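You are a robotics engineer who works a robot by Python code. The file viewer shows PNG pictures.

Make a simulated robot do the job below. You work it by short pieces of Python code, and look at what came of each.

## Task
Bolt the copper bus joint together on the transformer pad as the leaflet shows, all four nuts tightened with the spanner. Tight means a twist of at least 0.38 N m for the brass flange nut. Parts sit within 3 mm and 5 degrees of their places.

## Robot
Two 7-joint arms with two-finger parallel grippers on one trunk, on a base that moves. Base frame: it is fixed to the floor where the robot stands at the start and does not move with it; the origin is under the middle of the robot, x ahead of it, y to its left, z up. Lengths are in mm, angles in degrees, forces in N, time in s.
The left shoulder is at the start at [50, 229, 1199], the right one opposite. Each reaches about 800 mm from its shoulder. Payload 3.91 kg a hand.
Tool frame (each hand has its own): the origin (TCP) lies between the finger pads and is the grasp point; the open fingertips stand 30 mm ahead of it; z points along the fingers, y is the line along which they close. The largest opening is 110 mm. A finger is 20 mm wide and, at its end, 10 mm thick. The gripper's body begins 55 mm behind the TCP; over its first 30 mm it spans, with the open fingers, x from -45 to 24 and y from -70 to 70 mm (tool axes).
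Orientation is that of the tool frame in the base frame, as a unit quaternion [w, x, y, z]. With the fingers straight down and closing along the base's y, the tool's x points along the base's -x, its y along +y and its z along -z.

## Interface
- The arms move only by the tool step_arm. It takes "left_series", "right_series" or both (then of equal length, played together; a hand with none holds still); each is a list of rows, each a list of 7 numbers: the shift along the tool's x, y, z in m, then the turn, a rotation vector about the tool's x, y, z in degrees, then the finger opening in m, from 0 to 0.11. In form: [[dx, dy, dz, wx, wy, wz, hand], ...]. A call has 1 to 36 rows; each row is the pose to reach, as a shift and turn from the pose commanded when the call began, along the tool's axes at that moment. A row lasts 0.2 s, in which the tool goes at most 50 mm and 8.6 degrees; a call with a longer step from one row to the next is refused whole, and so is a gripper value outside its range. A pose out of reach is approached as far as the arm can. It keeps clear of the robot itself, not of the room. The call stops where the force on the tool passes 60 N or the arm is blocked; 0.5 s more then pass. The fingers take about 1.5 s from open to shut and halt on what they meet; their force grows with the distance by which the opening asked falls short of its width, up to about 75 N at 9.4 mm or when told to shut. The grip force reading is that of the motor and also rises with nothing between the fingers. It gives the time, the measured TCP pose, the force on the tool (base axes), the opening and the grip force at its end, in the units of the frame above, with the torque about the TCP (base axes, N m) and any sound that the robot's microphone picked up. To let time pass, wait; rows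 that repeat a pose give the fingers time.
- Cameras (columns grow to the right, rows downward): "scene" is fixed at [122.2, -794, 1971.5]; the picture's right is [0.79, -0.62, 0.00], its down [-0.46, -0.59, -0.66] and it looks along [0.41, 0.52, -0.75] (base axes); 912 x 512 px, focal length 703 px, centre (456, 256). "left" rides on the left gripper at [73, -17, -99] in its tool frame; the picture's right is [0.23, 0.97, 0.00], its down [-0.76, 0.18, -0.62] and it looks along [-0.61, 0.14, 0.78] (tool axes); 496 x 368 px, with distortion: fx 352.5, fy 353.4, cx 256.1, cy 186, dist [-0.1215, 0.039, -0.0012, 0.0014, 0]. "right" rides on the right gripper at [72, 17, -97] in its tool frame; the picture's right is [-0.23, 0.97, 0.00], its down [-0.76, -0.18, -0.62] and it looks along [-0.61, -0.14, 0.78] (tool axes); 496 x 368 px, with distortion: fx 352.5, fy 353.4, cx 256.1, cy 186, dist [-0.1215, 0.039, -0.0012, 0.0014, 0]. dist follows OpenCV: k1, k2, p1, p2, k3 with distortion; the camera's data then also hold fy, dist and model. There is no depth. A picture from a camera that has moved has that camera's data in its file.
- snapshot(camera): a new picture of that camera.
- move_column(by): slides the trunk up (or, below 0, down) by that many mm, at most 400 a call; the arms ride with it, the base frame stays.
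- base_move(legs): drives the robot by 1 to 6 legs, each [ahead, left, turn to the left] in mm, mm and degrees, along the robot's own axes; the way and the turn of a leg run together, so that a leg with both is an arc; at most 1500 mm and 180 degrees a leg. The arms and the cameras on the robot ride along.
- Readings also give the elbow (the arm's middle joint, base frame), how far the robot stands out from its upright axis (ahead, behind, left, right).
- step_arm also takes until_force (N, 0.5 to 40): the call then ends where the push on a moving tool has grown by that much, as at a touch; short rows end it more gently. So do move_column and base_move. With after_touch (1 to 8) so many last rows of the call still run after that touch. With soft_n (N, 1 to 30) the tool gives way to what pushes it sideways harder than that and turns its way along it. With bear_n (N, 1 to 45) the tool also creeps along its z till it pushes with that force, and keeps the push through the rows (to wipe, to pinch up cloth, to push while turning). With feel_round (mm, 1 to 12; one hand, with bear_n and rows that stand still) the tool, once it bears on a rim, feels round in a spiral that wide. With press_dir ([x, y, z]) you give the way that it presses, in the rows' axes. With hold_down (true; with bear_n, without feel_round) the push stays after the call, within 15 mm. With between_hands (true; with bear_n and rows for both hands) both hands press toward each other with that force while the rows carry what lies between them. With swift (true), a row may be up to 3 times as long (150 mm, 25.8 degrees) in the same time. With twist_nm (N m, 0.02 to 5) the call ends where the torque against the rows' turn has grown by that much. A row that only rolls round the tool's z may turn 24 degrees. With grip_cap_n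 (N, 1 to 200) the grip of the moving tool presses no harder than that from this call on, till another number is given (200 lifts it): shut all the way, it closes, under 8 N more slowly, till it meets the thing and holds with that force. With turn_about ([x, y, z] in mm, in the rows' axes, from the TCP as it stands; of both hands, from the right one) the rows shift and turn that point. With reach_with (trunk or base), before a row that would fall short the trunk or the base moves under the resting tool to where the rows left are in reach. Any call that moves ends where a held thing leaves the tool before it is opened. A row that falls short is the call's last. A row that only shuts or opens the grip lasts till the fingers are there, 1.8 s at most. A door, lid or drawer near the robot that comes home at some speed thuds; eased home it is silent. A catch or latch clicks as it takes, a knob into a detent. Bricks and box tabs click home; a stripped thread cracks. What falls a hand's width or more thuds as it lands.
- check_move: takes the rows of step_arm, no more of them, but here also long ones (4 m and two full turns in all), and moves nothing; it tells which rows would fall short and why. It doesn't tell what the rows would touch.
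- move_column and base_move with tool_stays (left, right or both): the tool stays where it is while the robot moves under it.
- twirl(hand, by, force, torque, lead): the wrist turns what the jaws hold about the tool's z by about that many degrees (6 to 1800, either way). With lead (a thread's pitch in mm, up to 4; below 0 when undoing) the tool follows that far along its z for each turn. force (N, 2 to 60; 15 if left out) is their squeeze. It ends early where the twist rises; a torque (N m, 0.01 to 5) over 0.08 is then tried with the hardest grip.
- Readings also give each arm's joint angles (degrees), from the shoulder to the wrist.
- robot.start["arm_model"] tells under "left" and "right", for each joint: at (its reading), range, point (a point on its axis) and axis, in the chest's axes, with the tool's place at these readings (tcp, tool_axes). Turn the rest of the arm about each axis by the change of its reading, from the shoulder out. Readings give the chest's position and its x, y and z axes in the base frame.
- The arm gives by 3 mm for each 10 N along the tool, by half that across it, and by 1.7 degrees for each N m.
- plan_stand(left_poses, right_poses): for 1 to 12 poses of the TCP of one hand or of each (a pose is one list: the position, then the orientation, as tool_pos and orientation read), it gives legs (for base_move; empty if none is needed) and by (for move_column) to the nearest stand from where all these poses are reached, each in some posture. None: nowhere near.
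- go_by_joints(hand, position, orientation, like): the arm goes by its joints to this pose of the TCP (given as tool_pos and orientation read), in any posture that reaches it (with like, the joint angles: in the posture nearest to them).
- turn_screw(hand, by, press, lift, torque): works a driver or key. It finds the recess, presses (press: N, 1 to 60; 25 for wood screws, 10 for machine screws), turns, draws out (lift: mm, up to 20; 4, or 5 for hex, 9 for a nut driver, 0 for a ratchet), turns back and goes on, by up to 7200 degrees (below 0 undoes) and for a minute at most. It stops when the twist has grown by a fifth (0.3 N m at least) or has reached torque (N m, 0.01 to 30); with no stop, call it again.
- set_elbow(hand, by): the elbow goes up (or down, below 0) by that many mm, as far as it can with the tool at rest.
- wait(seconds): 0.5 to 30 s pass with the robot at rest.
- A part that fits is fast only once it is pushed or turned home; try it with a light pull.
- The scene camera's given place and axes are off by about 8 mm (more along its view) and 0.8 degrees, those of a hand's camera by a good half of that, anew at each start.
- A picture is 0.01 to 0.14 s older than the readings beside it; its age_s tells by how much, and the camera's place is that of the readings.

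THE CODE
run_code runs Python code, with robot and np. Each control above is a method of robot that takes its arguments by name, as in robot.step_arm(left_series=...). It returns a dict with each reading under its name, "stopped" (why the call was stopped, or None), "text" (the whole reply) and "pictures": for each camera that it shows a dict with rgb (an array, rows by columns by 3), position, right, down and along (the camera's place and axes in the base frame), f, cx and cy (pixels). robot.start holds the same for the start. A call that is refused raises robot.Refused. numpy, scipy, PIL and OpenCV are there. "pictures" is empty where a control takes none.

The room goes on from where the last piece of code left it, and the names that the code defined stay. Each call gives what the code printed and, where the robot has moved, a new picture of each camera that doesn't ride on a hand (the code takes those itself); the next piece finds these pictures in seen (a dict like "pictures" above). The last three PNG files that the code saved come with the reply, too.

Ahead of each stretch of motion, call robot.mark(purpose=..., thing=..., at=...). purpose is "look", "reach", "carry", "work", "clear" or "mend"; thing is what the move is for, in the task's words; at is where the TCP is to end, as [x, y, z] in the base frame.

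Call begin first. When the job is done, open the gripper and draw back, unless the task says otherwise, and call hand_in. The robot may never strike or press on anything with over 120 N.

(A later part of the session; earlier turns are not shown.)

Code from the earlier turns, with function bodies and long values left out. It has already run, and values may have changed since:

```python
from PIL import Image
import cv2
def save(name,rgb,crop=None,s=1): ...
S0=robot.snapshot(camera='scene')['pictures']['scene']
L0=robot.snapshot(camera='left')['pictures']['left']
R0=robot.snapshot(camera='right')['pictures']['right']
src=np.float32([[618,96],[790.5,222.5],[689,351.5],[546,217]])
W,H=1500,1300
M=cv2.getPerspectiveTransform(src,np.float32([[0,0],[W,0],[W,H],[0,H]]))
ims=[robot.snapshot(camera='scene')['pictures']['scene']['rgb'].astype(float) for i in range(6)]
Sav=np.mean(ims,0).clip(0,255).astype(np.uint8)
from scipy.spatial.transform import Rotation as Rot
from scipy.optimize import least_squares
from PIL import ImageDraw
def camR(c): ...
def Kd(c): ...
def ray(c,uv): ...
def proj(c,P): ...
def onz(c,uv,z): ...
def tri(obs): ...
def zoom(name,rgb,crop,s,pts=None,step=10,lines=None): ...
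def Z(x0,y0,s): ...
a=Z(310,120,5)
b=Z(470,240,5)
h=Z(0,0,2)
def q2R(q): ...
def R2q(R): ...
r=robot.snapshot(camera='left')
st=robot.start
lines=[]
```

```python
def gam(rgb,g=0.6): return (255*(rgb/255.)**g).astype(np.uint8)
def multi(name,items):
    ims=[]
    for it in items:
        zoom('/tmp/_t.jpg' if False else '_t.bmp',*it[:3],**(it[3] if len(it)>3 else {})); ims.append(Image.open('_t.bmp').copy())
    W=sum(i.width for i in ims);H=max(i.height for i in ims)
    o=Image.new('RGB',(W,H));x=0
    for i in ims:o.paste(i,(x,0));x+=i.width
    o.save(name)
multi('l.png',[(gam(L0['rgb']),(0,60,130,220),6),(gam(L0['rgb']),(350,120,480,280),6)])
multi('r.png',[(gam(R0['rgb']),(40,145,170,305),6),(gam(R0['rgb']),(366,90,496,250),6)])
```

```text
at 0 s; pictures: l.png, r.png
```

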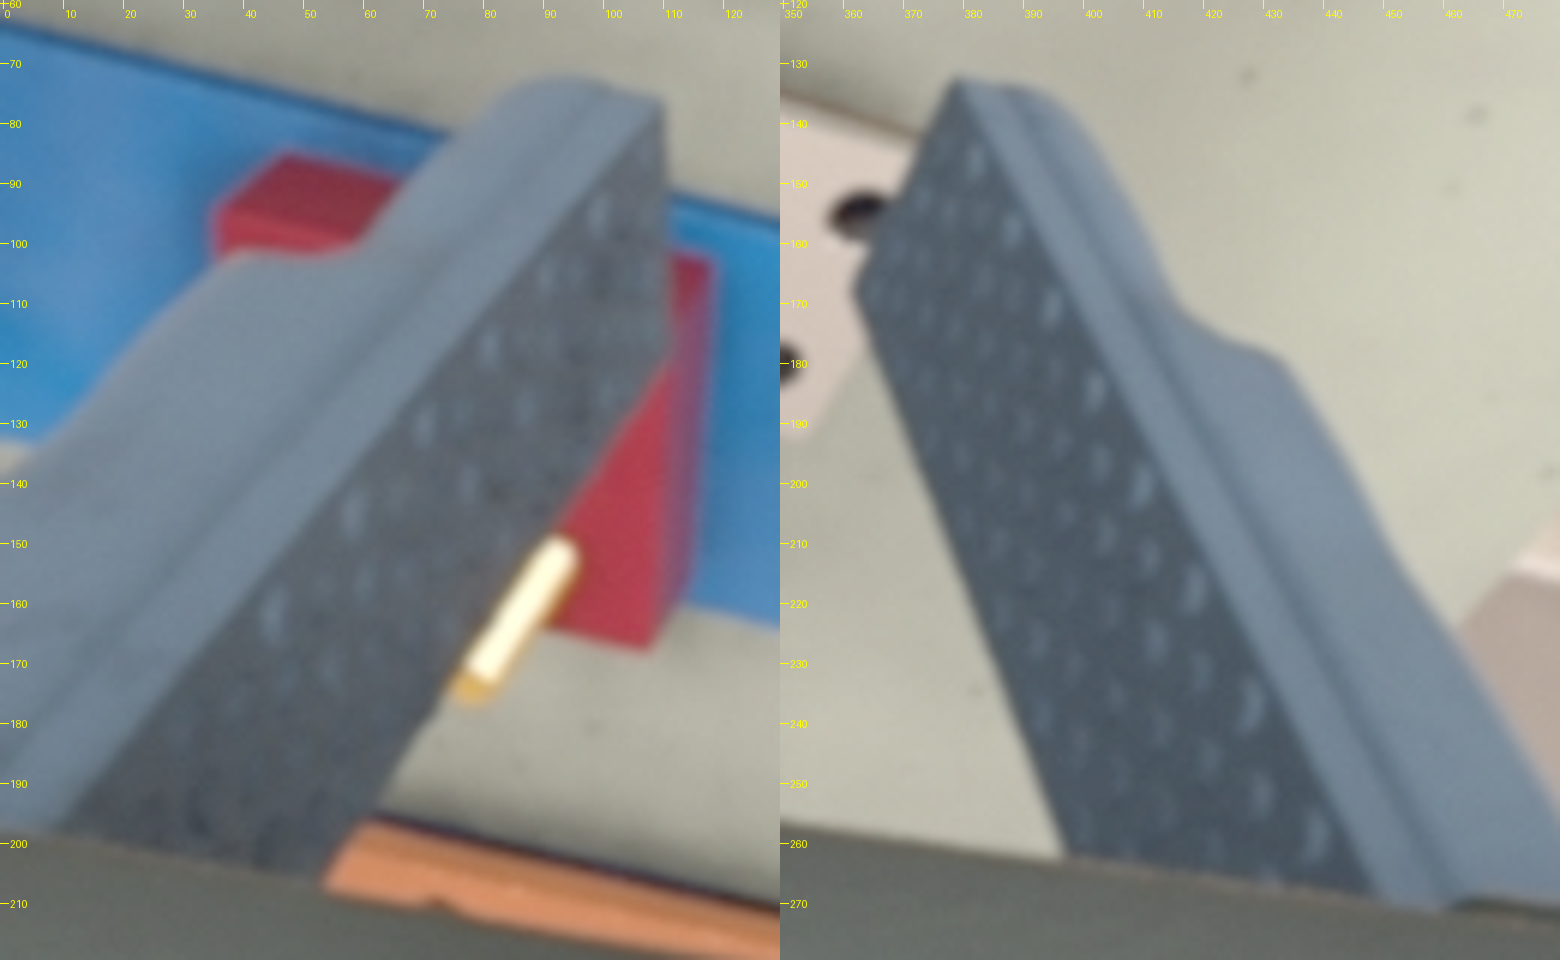

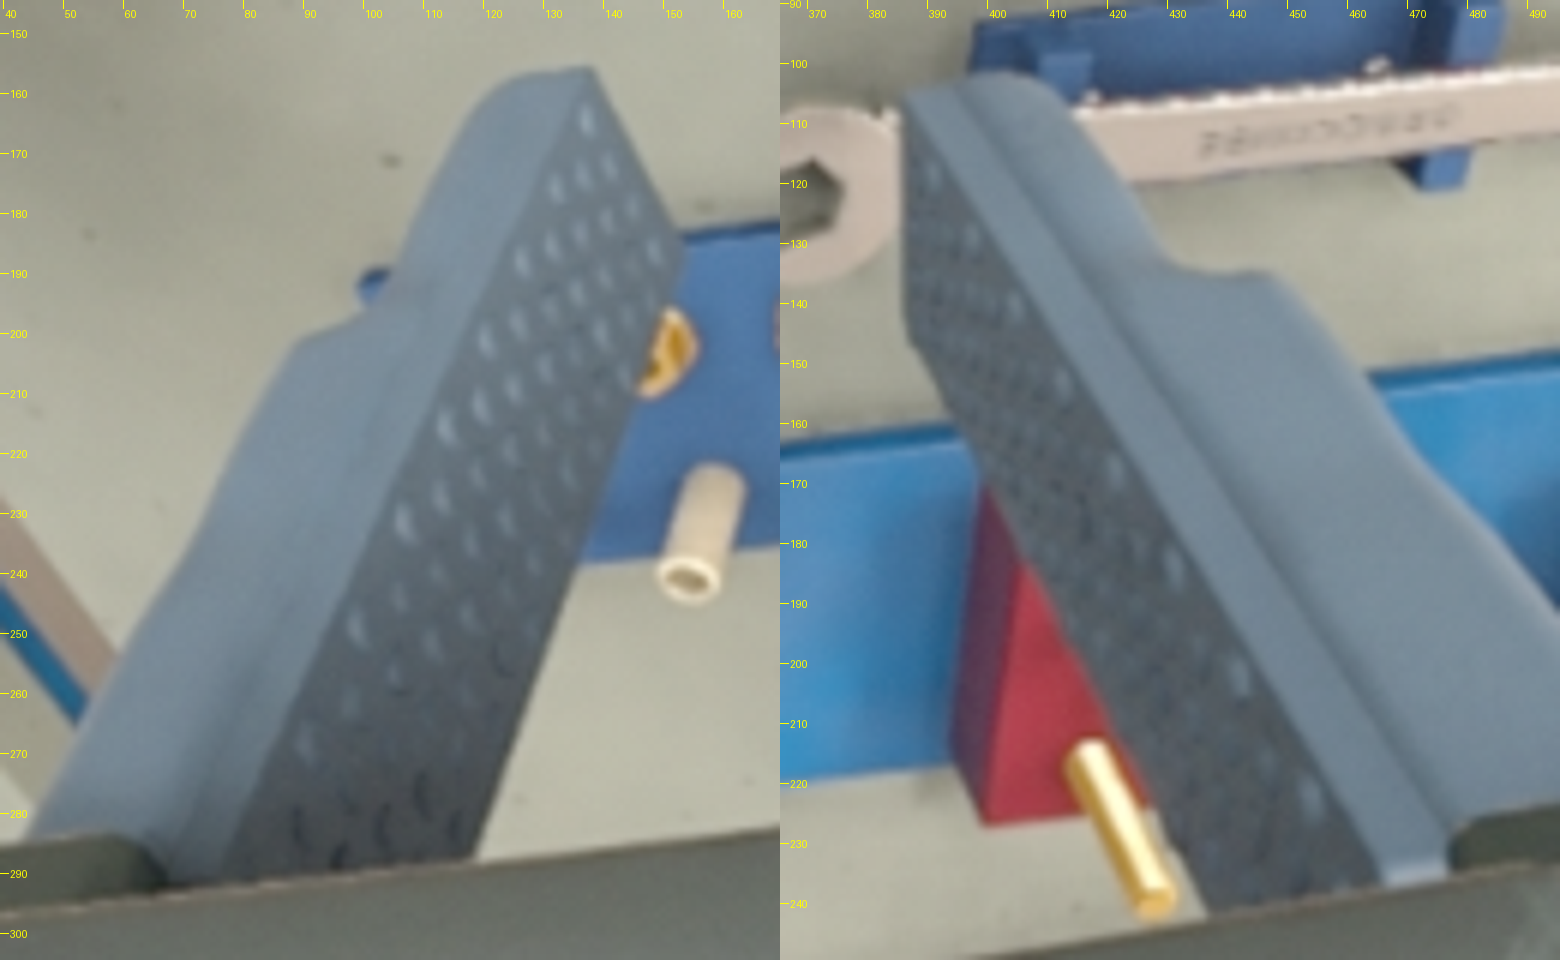

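```python
PIC={}
def addpic(name,c,hand=None,st=None):
    d=dict(c); d['hand']=hand
    if hand: d['tp']=np.array(st[hand+'_tool_pos'],float); d['tR']=q2R(st[hand+'_orientation']); d['w']=st[hand+'_width']
    PIC[name]=d; return d
addpic('S',S0);addpic('L0',L0,'left',st);addpic('R0',R0,'right',st)
NOM={}
for hand,n in (('left','L0'),('right','R0')):
    c=PIC[n]; NOM[hand]=(c['tR'].T@(c['position']-c['tp']),c['tR'].T@camR(c))
NOM[None]=(np.array(S0['position']),camR(S0))
V={};PRI={}
def var(n,v,s=None):
    V[n]=np.atleast_1d(np.array(v,float))
    if s is not None: PRI[n]=(V[n].copy(),np.ones(len(V[n]))*s)
    else: PRI.pop(n,None)
var('c_left',np.zeros(6),[5,5,7,.6,.6,.6]);var('c_right',np.zeros(6),[5,5,7,.6,.6,.6]);var('c_None',np.zeros(6),[8,8,14,.8,.8,.8])
def rv(d): return cv2.Rodrigues(np.radians(np.array(d,float)))[0]
def mount(hand):
    p,R=NOM[hand];d=V['c_%s'%hand]; return p+R@d[:3],R@rv(d[3:])
def setc(c,p,R):
    c=dict(c);c['position']=p;c['right'],c['down'],c['along']=R.T;return c
def tpose(name):
    c=PIC[name];tp,tR=c['tp'],c['tR']
    if 'e_'+name in V: e=V['e_'+name];tp=tp+e[:3];tR=rv(e[3:])@tR
    return tp,tR
def cam(name):
    c=PIC[name];p,R=mount(c['hand'])
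    if c['hand']:
        tp,tR=tpose(name)
        p=tp+tR@p;R=tR@R
    return setc(c,p,R)
def tcam(hand):
    return setc(PIC['L0' if hand=='left' else 'R0'],*mount(hand))
RES={}
def solve(only=None,show=True,free=None):
    names=[n for n in V if free is None or n in free]; x0=np.concatenate([V[n] for n in names])
    keys=[k for k in RES if only is None or k in only]
    def put(x):
        i=0
        for n in names: k=len(V[n]);V[n]=x[i:i+k].copy();i+=k
    def f(x):
        put(x)
        return np.concatenate([np.ravel(RES[k]()) for k in keys]+[(V[n]-m)/s for n,(m,s) in PRI.items() if n in names])
    o=least_squares(f,x0,loss='soft_l1',f_scale=2.5,max_nfev=40);put(o.x)
    sd=np.sqrt(np.diag(np.linalg.pinv(o.jac.T@o.jac)));i=0
    if show:
        for n in names:
            k=len(V[n]); print(n,V[n],'+-',sd[i:i+k]);i+=k
        print({k:round(float(np.sqrt(np.mean(np.square(RES[k]())))),2) for k in keys})
def linedist(c,uv,A,B):
    o,v=ray(c,uv);n=np.cross(np.array(A)-o,np.array(B)-o);n/=np.linalg.norm(n);return v@n*c['f']
var('fing',[10,55,30],[.4,.2,.5])
l1=Z(0,60,6);l2=Z(350-130,120,6);r1=Z(40,145,6);r2=Z(366-130,90,6)
FO={'left':{-1:dict(near=[l1(664,101),l1(300,546),l1(58,830)],far=[l1(672,357),l1(365,820)],tip=[l1(666,140),l1(671,330)]),
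            1:dict(near=[l2(957,76),l2(1180,500),l2(1385,895)],far=[l2(852,291),l2(960,570),l2(1066,852)],tip=[l2(945,97),l2(862,268)])},
    'right':{-1:dict(near=[r1(592,65),r1(400,477),r1(213,878)],far=[r1(686,262),r1(578,575),r1(477,856)],tip=[r1(603,84),r1(672,212)]),
            1:dict(near=[r2(902,90),r2(1140,472),r2(1384,870)],far=[r2(904,335),r2(1040,585),r2(1209,914)],tip=[r2(901,160),r2(902,300)])}}
def fres(hand):
    c=tcam(hand);fx,fy,fz=V['fing'];o=[]
    for s,d in FO[hand].items():
        o+=[linedist(c,u,[fx,s*fy,0],[fx,s*fy,30]) for u in d['near']]
        o+=[linedist(c,u,[-fx,s*fy,0],[-fx,s*fy,30]) for u in d['far']]
        o+=[linedist(c,u,[-10,s*fy,fz],[10,s*fy,fz]) for u in d['tip']]
    return np.array(o)/0.5
RES['fl']=lambda:fres('left');RES['fr']=lambda:fres('right')
solve()
OBS={}
def pres(pic):
    d=OBS[pic];c=cam(pic)
    return (proj(c,[pt(n) for n in d])-np.array(list(d.values())))/0.4
MOD={}
def pt(n): return MOD[n]() if n in MOD else V[n]
def obs(pic,**k):
    OBS.setdefault(pic,{}).update(k); RES['o_'+pic]=lambda:pres(pic)
lz=Z(0,0,5);rz=Z(130,150,6)
obs('S',scr1=a(879,1093),scr2=a(1043,1000),sl1=b(386,594),sl2=b(468,686),sl3=b(554,782),n1=b(271,694),n2=b(355,791),tab=b(267,615),
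  g1=a(174,330),g2=a(258,294),g3=a(210,237),b1=a(446,227),b2=a(524,193),b3=a(473,140),b4=a(395,172),cFL=a(578,450),
  p1=a(497,545),p2=a(470,516),p3=a(580,468),p4=a(606,496),q1=a(873,970),q2=a(838,931),q3=a(955,871),q4=a(991,909),cNR=a(874,1133),cFR=a(1081,1013))
obs('R0',scr1=rz(965,203),scr2=rz(994,448),sl1=rz(519,514),sl2=rz(330,532),sl3=rz(149,550),n1=rz(478,290),n2=rz(282,315),tab=rz(642,322),
  q1=rz(1092,356),q2=rz(1197,346),q3=rz(1205,524),q4=rz(1101,533),cNR=rz(912,160),cFR=rz(953,475))
obs('L0',g1=h(661,293),g2=h(634,345),g3=h(697,361),b1=h(581,440),b2=h(561,478),b3=h(615,489),b4=h(637,453),cFL=lz(1001,908),
  p1=lz(795,697),p2=lz(889,715),p3=lz(858,888),p4=lz(767,870))
for n in OBS['S']:
    var(n,tri([(cam(p),OBS[p][n]) for p in OBS if n in OBS[p]])[0])
sz=Z(250,100,5)
def sfing():
    o=[];c=cam('S')
    for n,P,uv in (('L0',[0,-61,29],sz(362,395)),('L0',[0,55,30],sz(192,218)),('R0',[0,-61,29],sz(784,1233))):
        tp,tR=tpose(n);o.append(proj(c,tp+tR@np.array(P))[0]-uv)
    return np.array(o)/1.0
RES['sf']=sfing
def flat(*g):
    z=np.array([V[n][2] for n in g]);return (z-z.mean())/0.1
RES['flat']=lambda:np.concatenate([flat('scr1','scr2'),flat('sl1','sl2','sl3'),flat('n1','n2'),flat('g1','g2','g3'),flat('b1','b2','b3','b4'),flat('p1','p2','p3','p4'),flat('q1','q2','q3','q4'),flat('cFL','cNR','cFR')])
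solve()
```

```text
c_left [ 4.41  0.68  2.13 -0.18 -0.18  0.16] +- [0.62 0.51 0.69 0.18 0.23 0.15]
c_right [ -1.12  -4.33 -13.01   0.08  -0.25  -0.26] +- [0.7  0.59 0.73 0.21 0.24 0.18]
c_None [-0. -0. -0.  0.  0. -0.] +- [ 8.   8.  14.   0.8  0.8  0.8]
fing [ 9.5  55.   30.01] +- [0.08 0.2  0.5 ]
{'fl': 0.68, 'fr': 0.57}
c_left [ 4.56  0.84  2.01 -0.13 -0.23  0.18] +- [0.52 0.48 0.67 0.15 0.19 0.12]
c_right [ -1.36  -4.39 -13.19   0.    -0.16  -0.27] +- [0.53 0.53 0.71 0.16 0.18 0.14]
c_None [-3.33  2.78  3.77 -0.44  0.14  0.05] +- [4.81 4.1  5.76 0.18 0.23 0.16]
fing [ 9.5  55.02 29.92] +- [0.08 0.2  0.49]
scr1 [ 624.14 -241.12  874.65] +- [2.1  1.1  2.98]
scr2 [ 700.41 -246.77  874.65] +- [2.6  1.3  2.98]
sl1 [ 670.06 -355.37  901.8 ] +- [2.15 1.49 2.42]
sl2 [ 666.57 -400.85  901.8 ] +- [2.16 1.69 2.42]
sl3 [ 663.45 -446.2   901.8 ] +- [2.18 1.92 2.42]
n1 [ 620.69 -351.83  879.37] +- [1.96 1.42 2.6 ]
n2 [ 617.95 -398.5   879.37] +- [1.97 1.64 2.6 ]
tab [ 647.05 -321.32  868.45] +- [2.25 1.36 2.96]
g1 [628.69 250.93 897.01] +- [2.11 1.93 3.49]
g2 [669.89 247.65 897.  ] +- [2.45 2.   3.49]
g3 [673.03 292.47 897.  ] +- [2.48 2.38 3.49]
b1 [766.61 241.32 888.2 ] +- [3.   2.15 3.3 ]
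b2 [808.78 237.95 888.21] +- [3.31 2.24 3.3 ]
b3 [811.76 282.68 888.21] +- [3.34 2.55 3.3 ]
b4 [770.13 286.26 888.21] +- [3.02 2.48 3.3 ]
cFL [739.25 103.08 870.57] +- [2.39 1.26 2.69]
p1 [659.36  48.68 905.83] +- [1.57 0.94 1.96]
p2 [659.84  70.62 905.82] +- [1.57 0.94 1.96]
p3 [713.13  66.97 905.8 ] +- [1.86 1.1  1.96]
p4 [712.09  44.39 905.83] +- [1.85 1.07 1.96]
q1 [ 637.13 -219.41  916.51] +- [2.04 1.07 2.56]
q2 [ 638.88 -197.67  916.51] +- [2.04 1.09 2.57]
q3 [ 692.39 -201.49  916.51] +- [2.37 1.23 2.57]
q4 [ 690.49 -224.33  916.51] +- [2.36 1.21 2.56]
cNR [ 613.11 -251.    870.57] +- [1.89 1.08 2.7 ]
cFR [ 710.7  -258.33  870.58] +- [2.49 1.34 2.7 ]
{'fl': 0.69, 'fr': 0.6, 'o_S': 0.52, 'o_R0': 0.29, 'o_L0': 0.32, 'sf': 0.69, 'flat': 0.05}
at 0 s; pictures: none, as the robot has not moved
```

```python
cS=cam('S');cL=cam('L0');cR=cam('R0')
def vert(c,uvb,uvt,zb):
    B=onz(c,uvb,zb); o=least_squares(lambda z:proj(c,B+[0,0,z[0]])[0]-uvt,[20]);return B,o.x[0],o.fun
print('block', vert(cS,a(665,844),a(666,798),870.6), tri([(cS,a(835,716)),(cR,r2(985,826))]))
zb=900
for B,T in (((676,745),(675,668)),((763,703),(765,624)),((700,629),(699,553)),((613,674),(610,596))):
    print('stud',vert(cS,a(*B),a(*T),zb))
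print(tri([(cS,a(765,624)),(cR,r2(1156,905))]),tri([(cS,a(699,553)),(cL,l1(471,690))]))
print('sleeve',vert(cS,b(378,643),b(386,594),868),onz(cS,b(643,884),901.8))
print('tray',tri([(cS,b(180,710)),(cR,rz(548,165))]))
print('nuts',onz(cS,b(435,889),879.4),onz(cS,b(521,991),879.4))
for z in (890,):
  print('bar',np.array([onz(cS,a(*p),z) for p in ((810,427),(950,357),(1197,602),(1055,679),(1059,631),(1141,589),(1072,522),(993,563),(898,465),(976,427))]))
  print('flex',np.array([onz(cS,b(*p),z) for p in ((360,190),(505,109),(885,481),(735,576),(420,196),(500,151),(576,226),(494,273),(725,507),(809,456),(505,338),(654,251),(648,483),(794,395))]))
print('grey',np.array([onz(cS,a(*p),897) for p in ((82,266),(225,204),(313,303),(163,369))]))
print('brown',np.array([onz(cS,a(*p),888.2) for p in ((329,163),(487,95),(596,206),(434,277))]))
print('spanner',tri([(cS,a(598,993)),(cR,h(720,270))]))
for z in (880,885,890):
    print(z,onz(cL,lz(833,264),z),onz(cR,h(738,248),z),onz(cL,lz(592,250),z),onz(cR,h(952,240),z),onz(cL,lz(228,158),z))
```

```text
block (array([635.21, -95.08, 870.6 ]), np.float64(28.925517692723044), array([-0.4 ,  0.01])) (array([ 714.54, -103.51,  899.56]), array([0.23, 0.23]))
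stud (array([655.12, -76.88, 900.  ]), np.float64(46.24616780106249), array([-0.06,  0.  ]))
stud (array([695.81, -81.  , 900.  ]), np.float64(47.270483069369476), array([-0.21, -0.  ]))
stud (array([700.34, -34.13, 900.  ]), np.float64(45.27593987755142), array([ 0.07, -0.  ]))
stud (array([657.9 , -31.71, 900.  ]), np.float64(46.57882775572793), array([ 0.02, -0.  ]))
(array([696.11, -81.54, 946.61]), array([0.64, 0.64])) (array([700.37, -34.17, 945.76]), array([0.37, 0.37]))
sleeve (array([ 670.8 , -355.09,  868.  ]), np.float64(32.55024458076312), array([0.17, 0.03])) [ 659.52 -492.28  901.8 ]
tray (array([ 597.95, -330.48,  866.51]), array([1.34, 1.34]))
nuts [ 613.63 -443.43  879.4 ] [ 610.2  -488.63  879.4 ]
bar [[ 815.13   36.19  890.  ]
 [ 891.12   31.98  890.  ]
 [ 876.71 -142.09  890.  ]
 [ 802.41 -137.44  890.  ]
 [ 821.08 -118.89  890.  ]
 [ 863.42 -122.41  890.  ]
 [ 866.48  -76.1   890.  ]
 [ 824.75  -73.37  890.  ]
 [ 830.31   -4.95  890.  ]
 [ 871.64   -8.14  890.  ]]
flex [[ 796.39 -206.54  890.  ]
 [ 870.99 -211.6   890.  ]
 [ 854.57 -428.33  890.  ]
 [ 780.54 -422.84  890.  ]
 [ 812.93 -223.4   890.  ]
 [ 853.96 -226.23  890.  ]
 [ 850.56 -272.17  890.  ]
 [ 809.   -269.13  890.  ]
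 [ 799.64 -399.84  890.  ]
 [ 840.85 -403.33  890.  ]
 [ 790.34 -294.33  890.  ]
 [ 865.59 -299.78  890.  ]
 [ 785.08 -374.91  890.  ]
 [ 857.19 -380.77  890.  ]]
grey [[617.85 311.7  897.  ]
 [691.02 307.38 897.  ]
 [685.89 227.54 897.  ]
 [610.98 232.82 897.  ]]
brown [[749.4  310.75 888.2 ]
 [835.81 305.28 888.2 ]
 [829.25 209.97 888.2 ]
 [743.01 216.54 888.2 ]]
spanner (array([ 561.36, -149.56,  889.68]), array([1.65, 1.65]))
880 [565.01  44.56 880.  ] [ 553.19 -137.37  880.  ] [572.4   -7.69 880.  ] [574.33 -10.13 880.  ] [567.35 -86.96 880.  ]
885 [563.18  45.46 885.  ] [ 550.17 -138.5   885.  ] [570.46  -6.1  885.  ] [571.01 -13.03 885.  ] [565.48 -84.33 885.  ]
890 [561.34  46.35 890.  ] [ 547.14 -139.63  890.  ] [568.53  -4.52 890.  ] [567.7  -15.92 890.  ] [563.62 -81.7  890.  ]
at 0 s; pictures: none, as the robot has not moved
```

```python
zt=862
print('table',[onz(cS,p,zt) for p in ((247,146),(470,61),(838,372),(507,510))])
print('edge R',[onz(cR,h(*p),zt) for p in ((0,238),(500,148),(990,88))])
print('leaflet',[onz(cS,p,zt) for p in ((546,217),(689,351))])
print('leg foot',onz(cS,(325,349),0))
def down(yaw): # yaw 0: closing along base y, camera on robot's side
    return Rot.from_euler('z',yaw,degrees=True).as_matrix()@np.diag([-1.,1,-1])
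def P7(p,yaw): return list(map(float,p))+list(map(float,R2q(down(yaw))))
Y=-4.4
r=robot.plan_stand(left_poses=[P7([790,262,910],Y),P7([651,271,915],Y),P7([677,-56,930],Y),P7([677,-56,1000],Y)],
  right_poses=[P7([846,-53,910],Y+90),P7([825,-317,910],Y+90),P7([610,-490,900],Y),P7([660,-492,920],Y),P7([677,-56,1000],Y),P7([565,-45,910],Y+90)])
print(r['text'])
lines=[]
for z,rr in ((0,295),(300,295),(862,150)):
    t=np.linspace(0,2*np.pi,60);lines.append(proj(cS,np.stack([rr*np.cos(t),rr*np.sin(t),z+0*t],1)))
zoom('s.png',Sav,(0,0,520,512),3,lines=lines,step=50)
```

```text
table [array([534.43, 546.36, 862.  ]), array([1180.38,  492.85,  862.  ]), array([1087.65, -688.12,  862.  ]), array([ 447.74, -507.47,  862.  ])]
edge R [array([ 450.17, -582.25,  862.  ]), array([ 472.04, -260.11,  862.  ]), array([493.19,   8.87, 862.  ])]
leaflet [array([937.78, -71.78, 862.  ]), array([ 909.93, -491.  ,  862.  ])]
leg foot [581.6  495.25   0.  ]
legs: [[300.0, 0.0, 0.0]]
by: -100.0
at 0 s; pictures: scene, s.png
```

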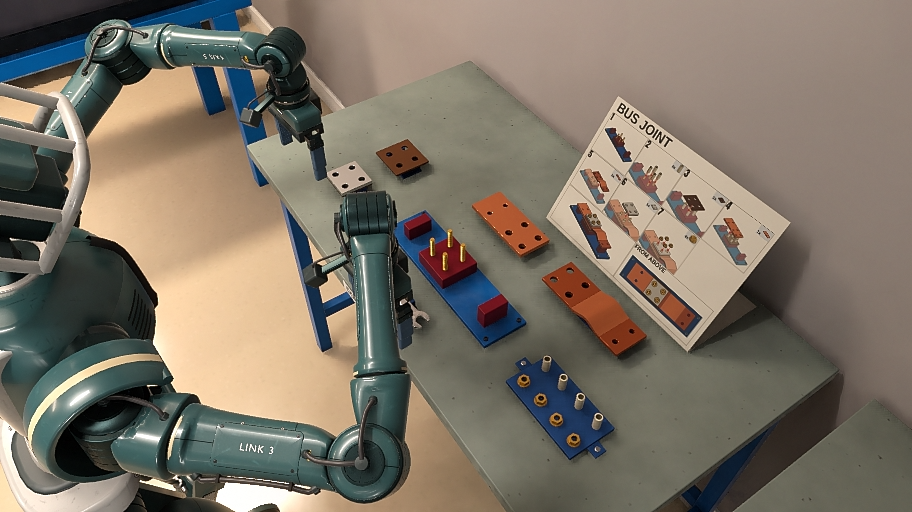

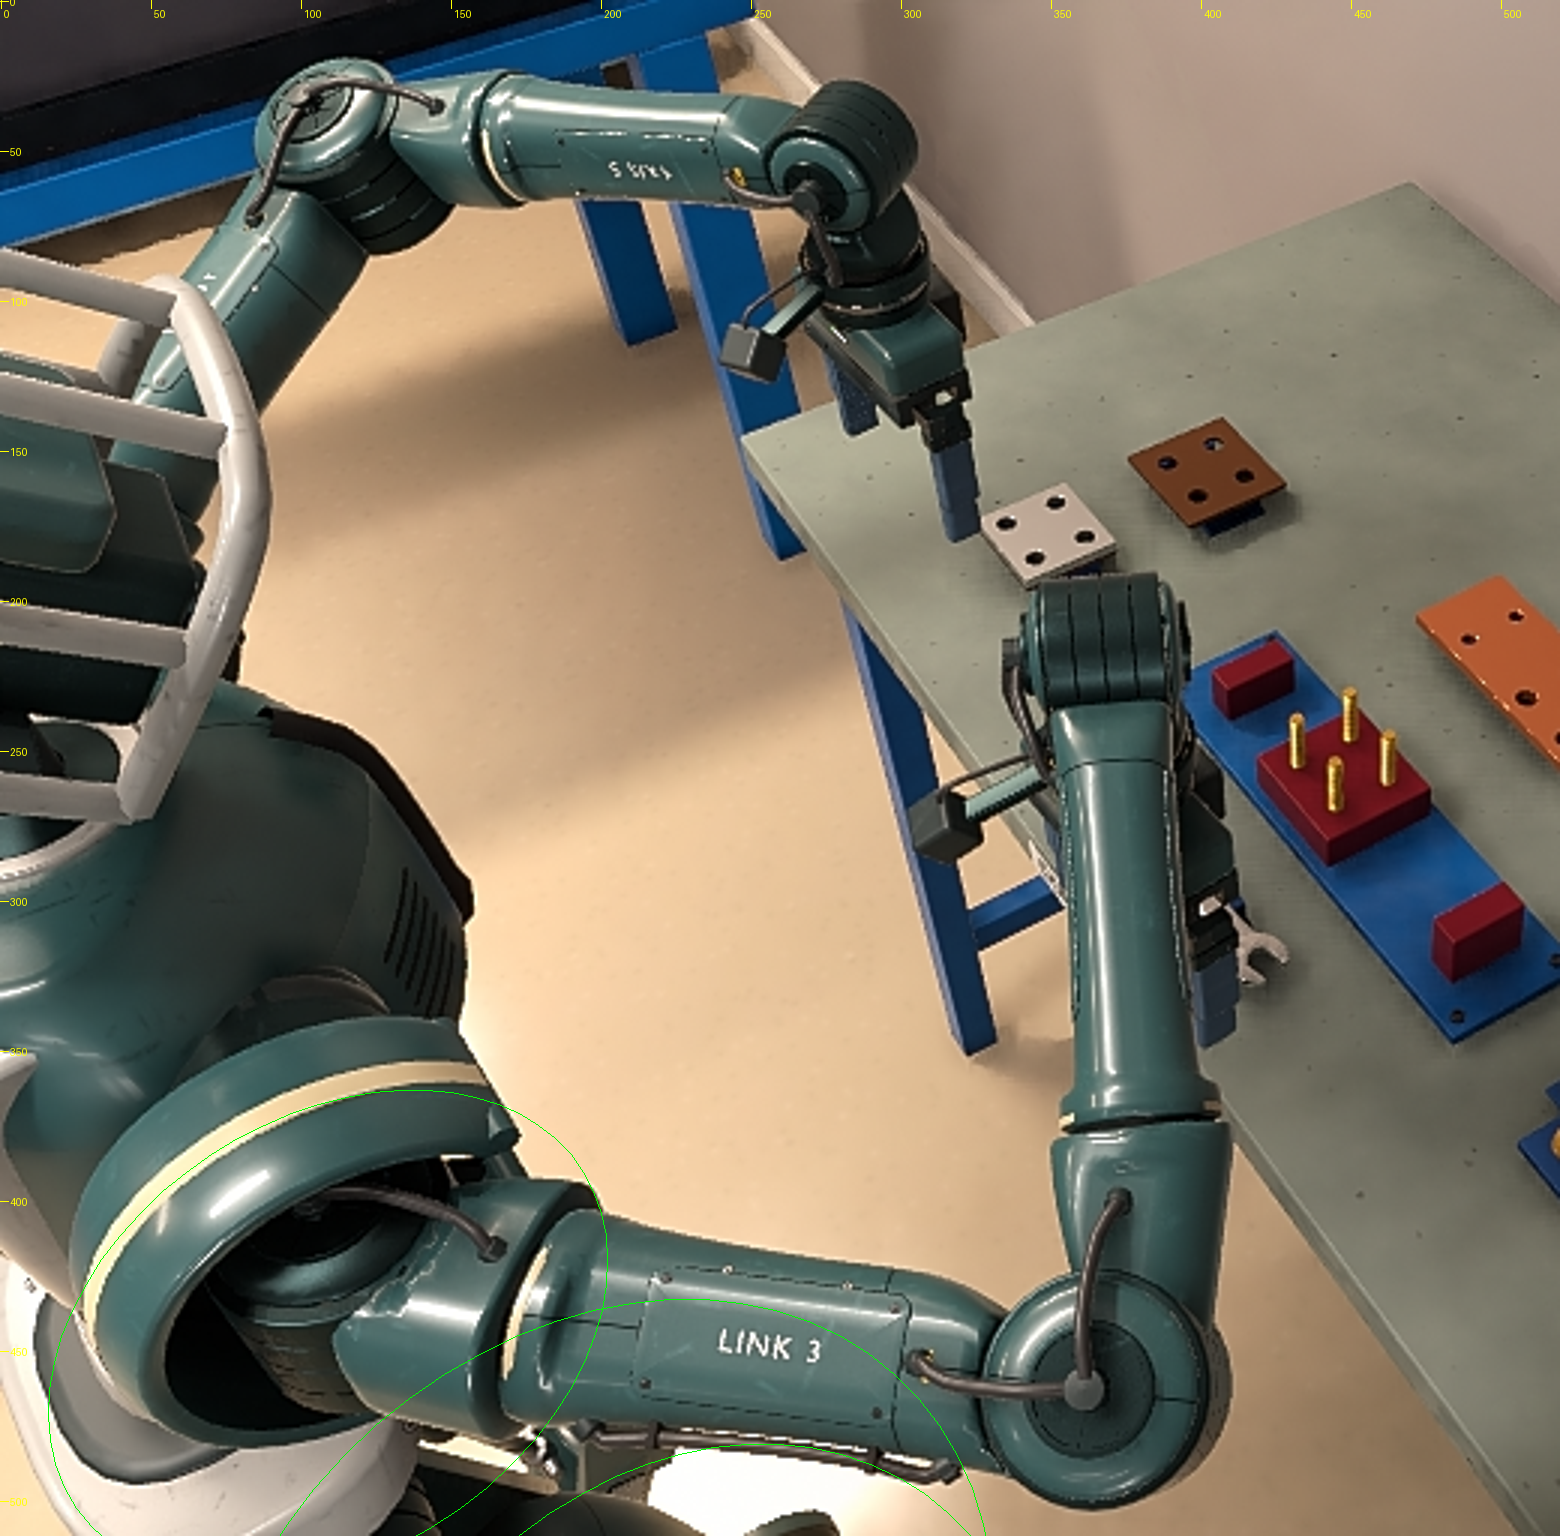

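```python
ST=dict(robot.start)
def upd(r,show=True):
    ST.update({k:v for k,v in r.items() if k!='pictures'})
    if show: print(r['text'])
    return r
def snap(name,hand):
    c=robot.snapshot(camera=hand)['pictures'][hand]
    d=addpic(name,c,hand,ST)
    return d
robot.mark(purpose='reach',thing='sleeves on the tray',at=[677,-237,1138])
upd(robot.base_move(legs=[[260,0,0]]))
for n,hd in (('L1','left'),('R1','right')):
    c=snap(n,hd); print(c['tR'].T@(c['position']-c['tp']),np.degrees(Rot.from_matrix(NOM[hd][1].T@c['tR'].T@camR(c)).as_rotvec()))
    zoom(n+'.png',c['rgb'],(0,0,496,300),3,pts=proj(cam(n),[V[k] for k in OBS['S']]),step=20)
```

```text
t: 2.2
left_tool_pos: [755.9, 126.2, 1159.1]
left_orientation: [0.001, -0.002, 1.0, 0.0]
left_force: [-0.7, 0.0, 0.6]
left_ft_torque: [0.0, 0.0, 0.0]
left_width: 109.8
left_finger_force: 0.1
left_joint angles: [112.2, 28.1, -95.2, 83.0, -71.2, 97.6, -124.7]
left_elbow: [570.1, 358.9, 1304.8]
right_tool_pos: [678.3, -236.4, 1137.5]
right_orientation: [0.0, -0.001, 1.0, 0.0]
right_force: [-0.1, -1.0, 0.8]
right_ft_torque: [0.0, -0.02, 0.0]
right_width: 110.0
right_finger_force: 0.2
right_joint angles: [87.3, 50.8, -61.9, 108.3, -83.1, 115.2, -121.4]
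right_elbow: [523.0, -456.7, 1198.7]
trunk travel left (down, up): [-419.0, 84.0]
robot x, y, heading: [260.9, 3.7, 0.3]
stands out: [544.0, 295.0, 422.0, 529.0]
chest position: [259.4, 0.4, 1199.3]
chest axes: [[1.0, 0.003, -0.0002], [-0.003, 1.0, 0.0], [0.0002, 0.0, 1.0]]
[  70.67  -18.02 -100.74] [ 0.09 -0.07  0.05]
[ 72.47  16.84 -96.8 ] [ 0.   -0.07 -0.12]
at 2 s; pictures: scene, L1.png, R1.png
```

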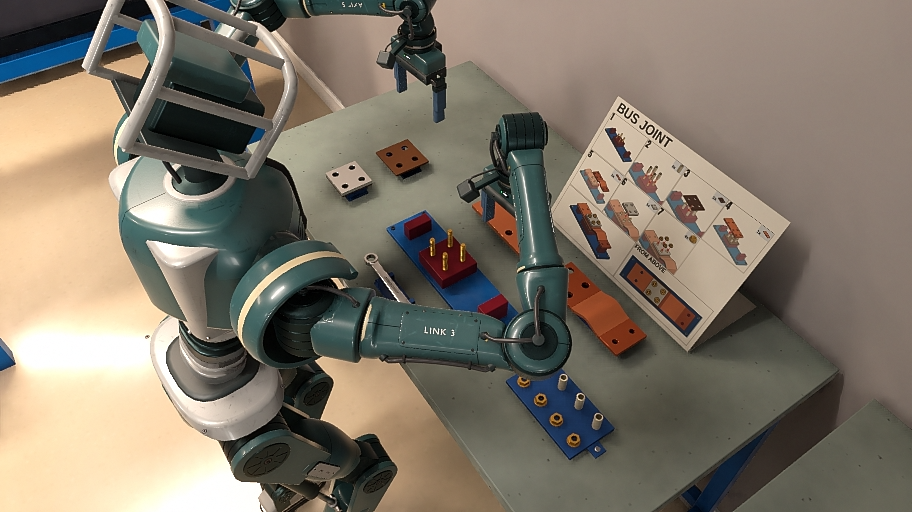

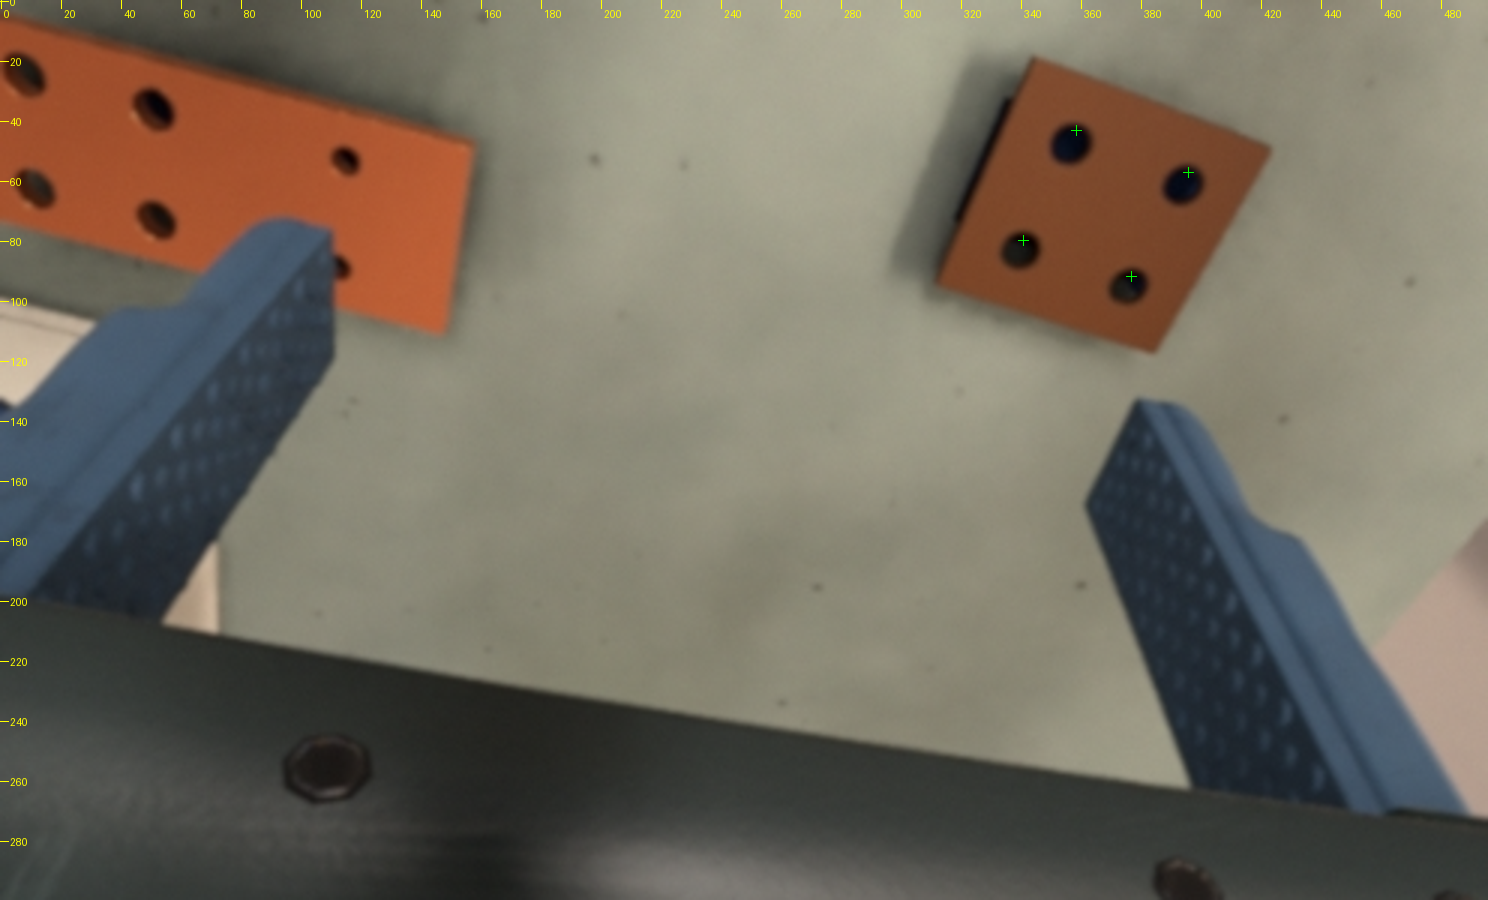

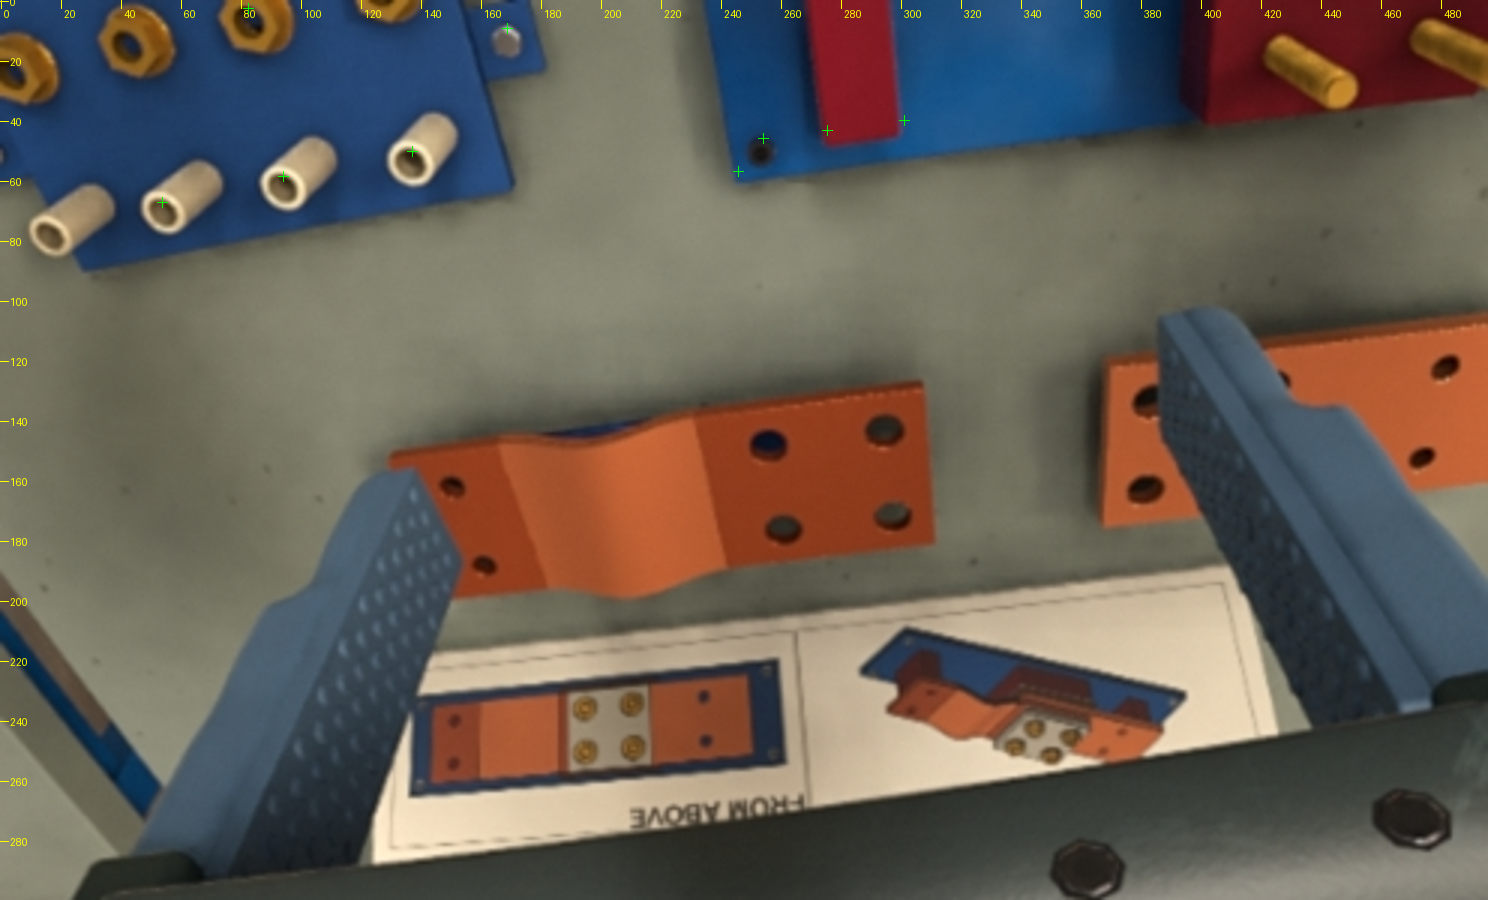

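```python
for n in ('L0','L1','R0','R1'):
    c=PIC[n];print(n,c['position'],c['tp'],np.array2string(c['along'],precision=4),np.array2string(c['right'],precision=4))
for i in range(2):
    c=robot.snapshot(camera='right')['pictures']['right'];print(c['position'])
S1=robot.snapshot(camera='scene')['pictures']['scene']
zoom('s.png',S1['rgb'],(320,60,480,310),5)
```

```text
L0 [ 425.2  107.4 1259.9] [ 495.8  124.1 1161. ] [ 0.6081  0.1439 -0.7807] [-0.229   0.9735  0.0011]
L1 [ 685.1  107.9 1259.7] [ 755.9  126.2 1159.1] [ 0.6065  0.1448 -0.7817] [-0.2314  0.9728  0.0007]
R0 [ 346.4 -220.3 1233.6] [ 417.3 -236.7 1138.4] [ 0.6065 -0.1411 -0.7825] [0.2268 0.9739 0.0002]
R1 [ 605.8 -219.7 1234.3] [ 678.3 -236.4 1137.5] [ 0.6065 -0.141  -0.7825] [ 0.2242  0.9746 -0.002 ]
[ 605.8 -219.7 1234.3]
[ 605.8 -219.7 1234.3]
at 2 s; pictures: s.png
```

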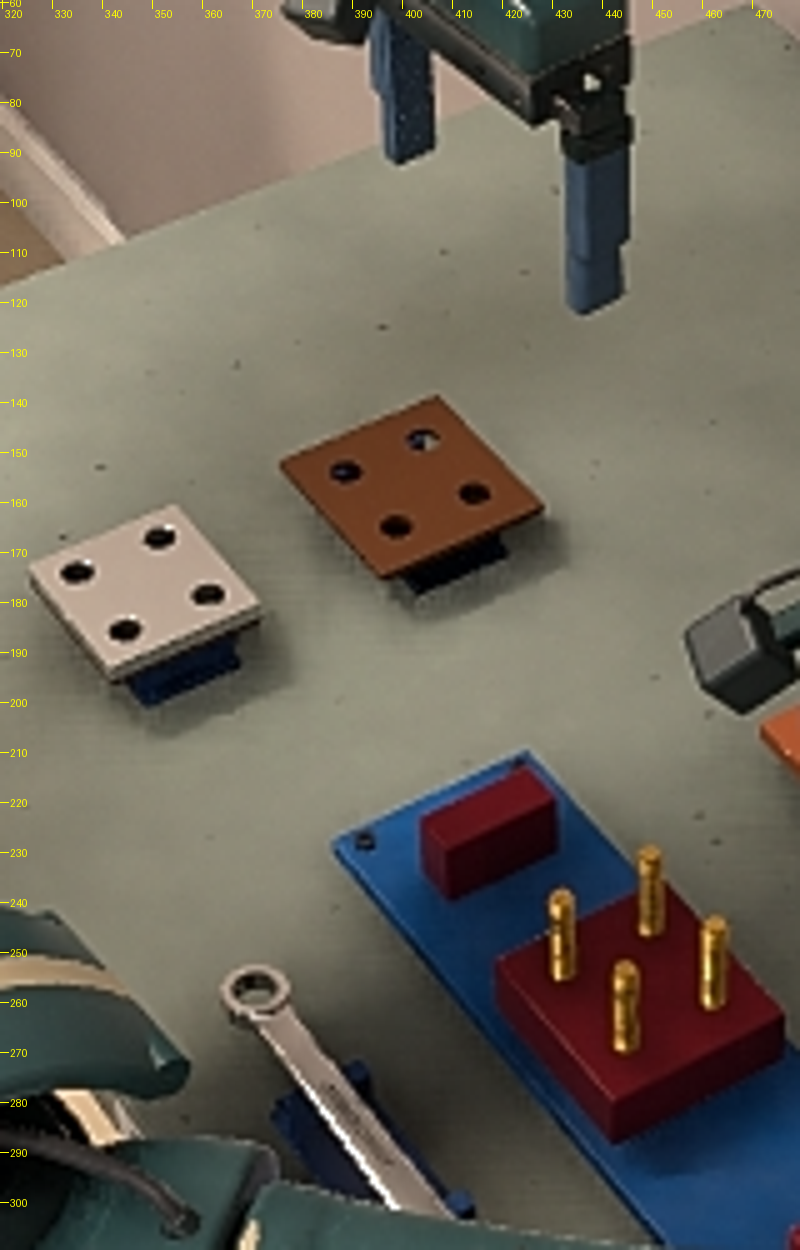

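```python
REP={}
def renom():
    for hd in ('left','right'):
        cs=[c for c in PIC.values() if c['hand']==hd]
        for c in cs:
            if 'tp0' not in c: c['tp0'],c['tR0']=c['tp'],c['tR']
        p=np.mean([c['tR0'].T@(c['position']-c['tp0']) for c in cs]+[{'left':[73,-17,-99],'right':[72,17,-97]}[hd]],0)
        R=Rot.from_matrix([c['tR0'].T@camR(c) for c in cs]).mean().as_matrix()
        REP[hd]=(p,R)
        for c in cs:
            c['tR']=camR(c)@R.T; c['tp']=c['position']-c['tR']@p
def snap(name,hand):
    c=robot.snapshot(camera=hand)['pictures'][hand]
    d=addpic(name,c,hand,ST); renom()
    return d
renom();print(REP)
def usepic(n): var('e_'+n,np.zeros(6),[.35,.35,.35,.07,.07,.07])
for n in ('L0','L1','R0','R1'): usepic(n)
t3=Z(0,0,3);s1=Z(320,60,5)
obs('S',sl4=b(643,884),n3=b(435,889),sFR=a(765,623),sFL=a(699,552),
   f1=b(420,196),f2=b(500,151),f3=b(576,226),f4=b(494,273),f5=b(725,507),f6=b(809,456),
   k1=a(1059,631),k2=a(1141,589),k3=a(1072,522),k4=a(993,563),k5=a(898,465),k6=a(976,427),ring=s1(256,988),scr3=s1(365,840))
obs('L0',sFL=l1(471,690),ring=lz(833,264),scr3=lz(1028,637))
obs('R0',sFR=r2(1156,905))
obs('L1',b1=t3(1071,144),b2=t3(1021,250),b3=t3(1129,286),b4=t3(1183,185),k1=t3(23,75),k2=t3(35,190),k3=t3(156,220),k4=t3(153,110),k5=t3(345,161))
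obs('R1',sl1=t3(409,163),sl2=t3(283,189),sl3=t3(163,213),sl4=t3(50,236),n3=t3(126,46),tab=t3(506,42),scr2=t3(760,152),cFR=t3(736,184),q4=t3(825,146),q3=t3(899,137),sFR=t3(1341,92),
  f1=t3(884,431),f2=t3(892,516),f3=t3(783,529),f4=t3(768,445),f5=t3(452,487),f6=t3(484,566),k2=t3(1146,490),k5=t3(1446,368),k6=t3(1422,458))
def initpts():
    for p in OBS:
        for n in OBS[p]:
            if n not in V and n not in MOD: var(n,tri([(cam(q),OBS[q][n]) for q in OBS if n in OBS[q]])[0])
initpts()
def sfing():
    o=[];c=cam('S')
    for n,P,uv in (('L0',[0,-61,29],sz(362,395)),('L0',[0,55,30],sz(192,218)),('R0',[0,-61,29],sz(784,1233)),('L1',[0,55,30],s1(416,158)),('L1',[0,-61,29],s1(603,306))):
        tp,tR=tpose(n);o.append(proj(c,tp+tR@np.array(P))[0]-uv)
    return np.array(o)/1.0
RES['sf']=sfing
RES['flat2']=lambda:np.concatenate([flat('sl1','sl4'),flat('n1','n3'),flat('sFR','sFL'),flat('f1','f2','f3','f4'),flat('f5','f6'),flat('k1','k2','k3','k4','k5','k6'),flat('scr1','scr3')])
solve()
```

```text
{'left': (array([ 71.36, -17.24, -99.59]), array([[ 0.23, -0.76, -0.61],
       [ 0.97,  0.18,  0.14],
       [-0.  , -0.62,  0.78]])), 'right': (array([ 71.79,  16.75, -96.33]), array([[-0.23, -0.76, -0.61],
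       [ 0.97, -0.18, -0.14],
       [ 0.  , -0.62,  0.78]]))}
c_left [ 4.93  0.98  1.45 -0.16 -0.37  0.24] +- [0.35 0.46 0.67 0.12 0.13 0.08]
c_right [ -0.77  -4.49 -13.7   -0.11  -0.35  -0.11] +- [0.3  0.47 0.71 0.12 0.11 0.09]
c_None [-5.56  1.44 -3.17 -0.53  0.4   0.06] +- [3.23 3.31 2.78 0.14 0.14 0.11]
fing [ 9.54 55.17 29.77] +- [0.08 0.2  0.49]
scr1 [ 627.99 -243.11  871.04] +- [0.96 0.7  1.3 ]
scr2 [ 705.36 -249.29  871.04] +- [0.9  0.65 1.3 ]
sl1 [ 673.06 -358.9   899.42] +- [0.84 0.75 1.17]
sl2 [ 669.86 -404.55  899.42] +- [0.87 0.83 1.17]
sl3 [ 666.35 -450.23  899.42] +- [0.91 0.94 1.17]
n1 [ 623.82 -354.77  876.33] +- [0.98 0.8  1.29]
n2 [ 620.92 -401.84  876.32] +- [1.   0.88 1.29]
tab [ 650.76 -324.27  865.14] +- [0.87 0.72 1.42]
g1 [633.65 253.01 891.55] +- [1.2  1.14 1.89]
g2 [675.46 249.64 891.55] +- [1.35 1.16 1.89]
g3 [678.71 295.05 891.55] +- [1.39 1.34 1.89]
b1 [773.49 242.62 883.22] +- [0.98 0.94 1.49]
b2 [815.45 239.25 883.23] +- [1.07 0.97 1.49]
b3 [818.82 284.88 883.23] +- [1.11 1.1  1.49]
b4 [777.06 288.19 883.22] +- [1.02 1.07 1.49]
cFL [744.3  102.66 866.78] +- [1.15 0.87 1.35]
p1 [663.23  47.88 902.63] +- [0.88 0.72 1.23]
p2 [663.76  70.03 902.61] +- [0.9  0.71 1.23]
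p3 [717.61  66.25 902.6 ] +- [1.03 0.81 1.23]
p4 [716.54  43.46 902.62] +- [0.98 0.77 1.23]
q1 [ 641.22 -221.16  913.12] +- [0.91 0.66 1.22]
q2 [ 643.06 -199.24  913.13] +- [0.92 0.66 1.22]
q3 [ 697.64 -203.34  913.12] +- [0.79 0.56 1.22]
q4 [ 695.47 -226.12  913.12] +- [0.79 0.57 1.22]
cNR [ 616.92 -253.03  866.78] +- [0.94 0.7  1.35]
cFR [ 715.87 -260.8   866.79] +- [0.93 0.67 1.35]
e_L0 [ 0.21 -0.18 -0.01 -0.04 -0.01 -0.01] +- [0.34 0.34 0.34 0.06 0.06 0.06]
e_L1 [-0.03  0.06  0.02  0.02  0.01  0.01] +- [0.33 0.33 0.34 0.06 0.07 0.07]
e_R0 [-0.12 -0.25  0.12 -0.05 -0.01 -0.02] +- [0.34 0.34 0.33 0.07 0.06 0.06]
e_R1 [-0.04  0.38 -0.12  0.06 -0.02  0.01] +- [0.32 0.35 0.32 0.06 0.06 0.06]
sl4 [ 662.67 -496.16  899.4 ] +- [0.96 1.1  1.17]
n3 [ 616.2  -447.14  876.33] +- [0.92 1.   1.29]
sFR [700.37 -82.83 944.06] +- [0.75 0.65 1.19]
sFL [704.07 -35.53 944.05] +- [0.92 0.73 1.19]
f1 [ 817.68 -225.87  886.44] +- [1.16 0.75 1.56]
f2 [ 859.13 -229.18  886.44] +- [1.29 0.8  1.57]
f3 [ 855.71 -274.99  886.44] +- [1.3  0.83 1.56]
f4 [ 813.86 -271.71  886.43] +- [1.16 0.78 1.56]
f5 [ 804.33 -403.5   886.09] +- [1.16 0.99 1.49]
f6 [ 846.39 -406.81  886.09] +- [1.28 1.03 1.49]
k1 [ 825.5  -121.77  888.43] +- [1.   0.84 1.22]
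k2 [ 867.75 -124.98  888.42] +- [1.05 0.79 1.22]
k3 [870.79 -79.21 888.43] +- [1.06 0.85 1.22]
k4 [829.19 -76.08 888.43] +- [0.98 0.79 1.22]
k5 [834.51  -7.35 888.44] +- [0.94 0.75 1.22]
k6 [876.41 -10.59 888.43] +- [1.16 0.97 1.23]
ring [564.12  45.68 886.53] +- [0.84 0.65 1.53]
scr3 [653.84  98.55 871.04] +- [0.96 0.76 1.3 ]
{'fl': 0.7, 'fr': 0.63, 'o_S': 0.53, 'o_R0': 0.38, 'o_L0': 0.39, 'sf': 0.95, 'flat': 0.06, 'o_L1': 0.25, 'o_R1': 0.31, 'flat2': 0.04}
at 2 s; pictures: none, as the robot has not moved
```

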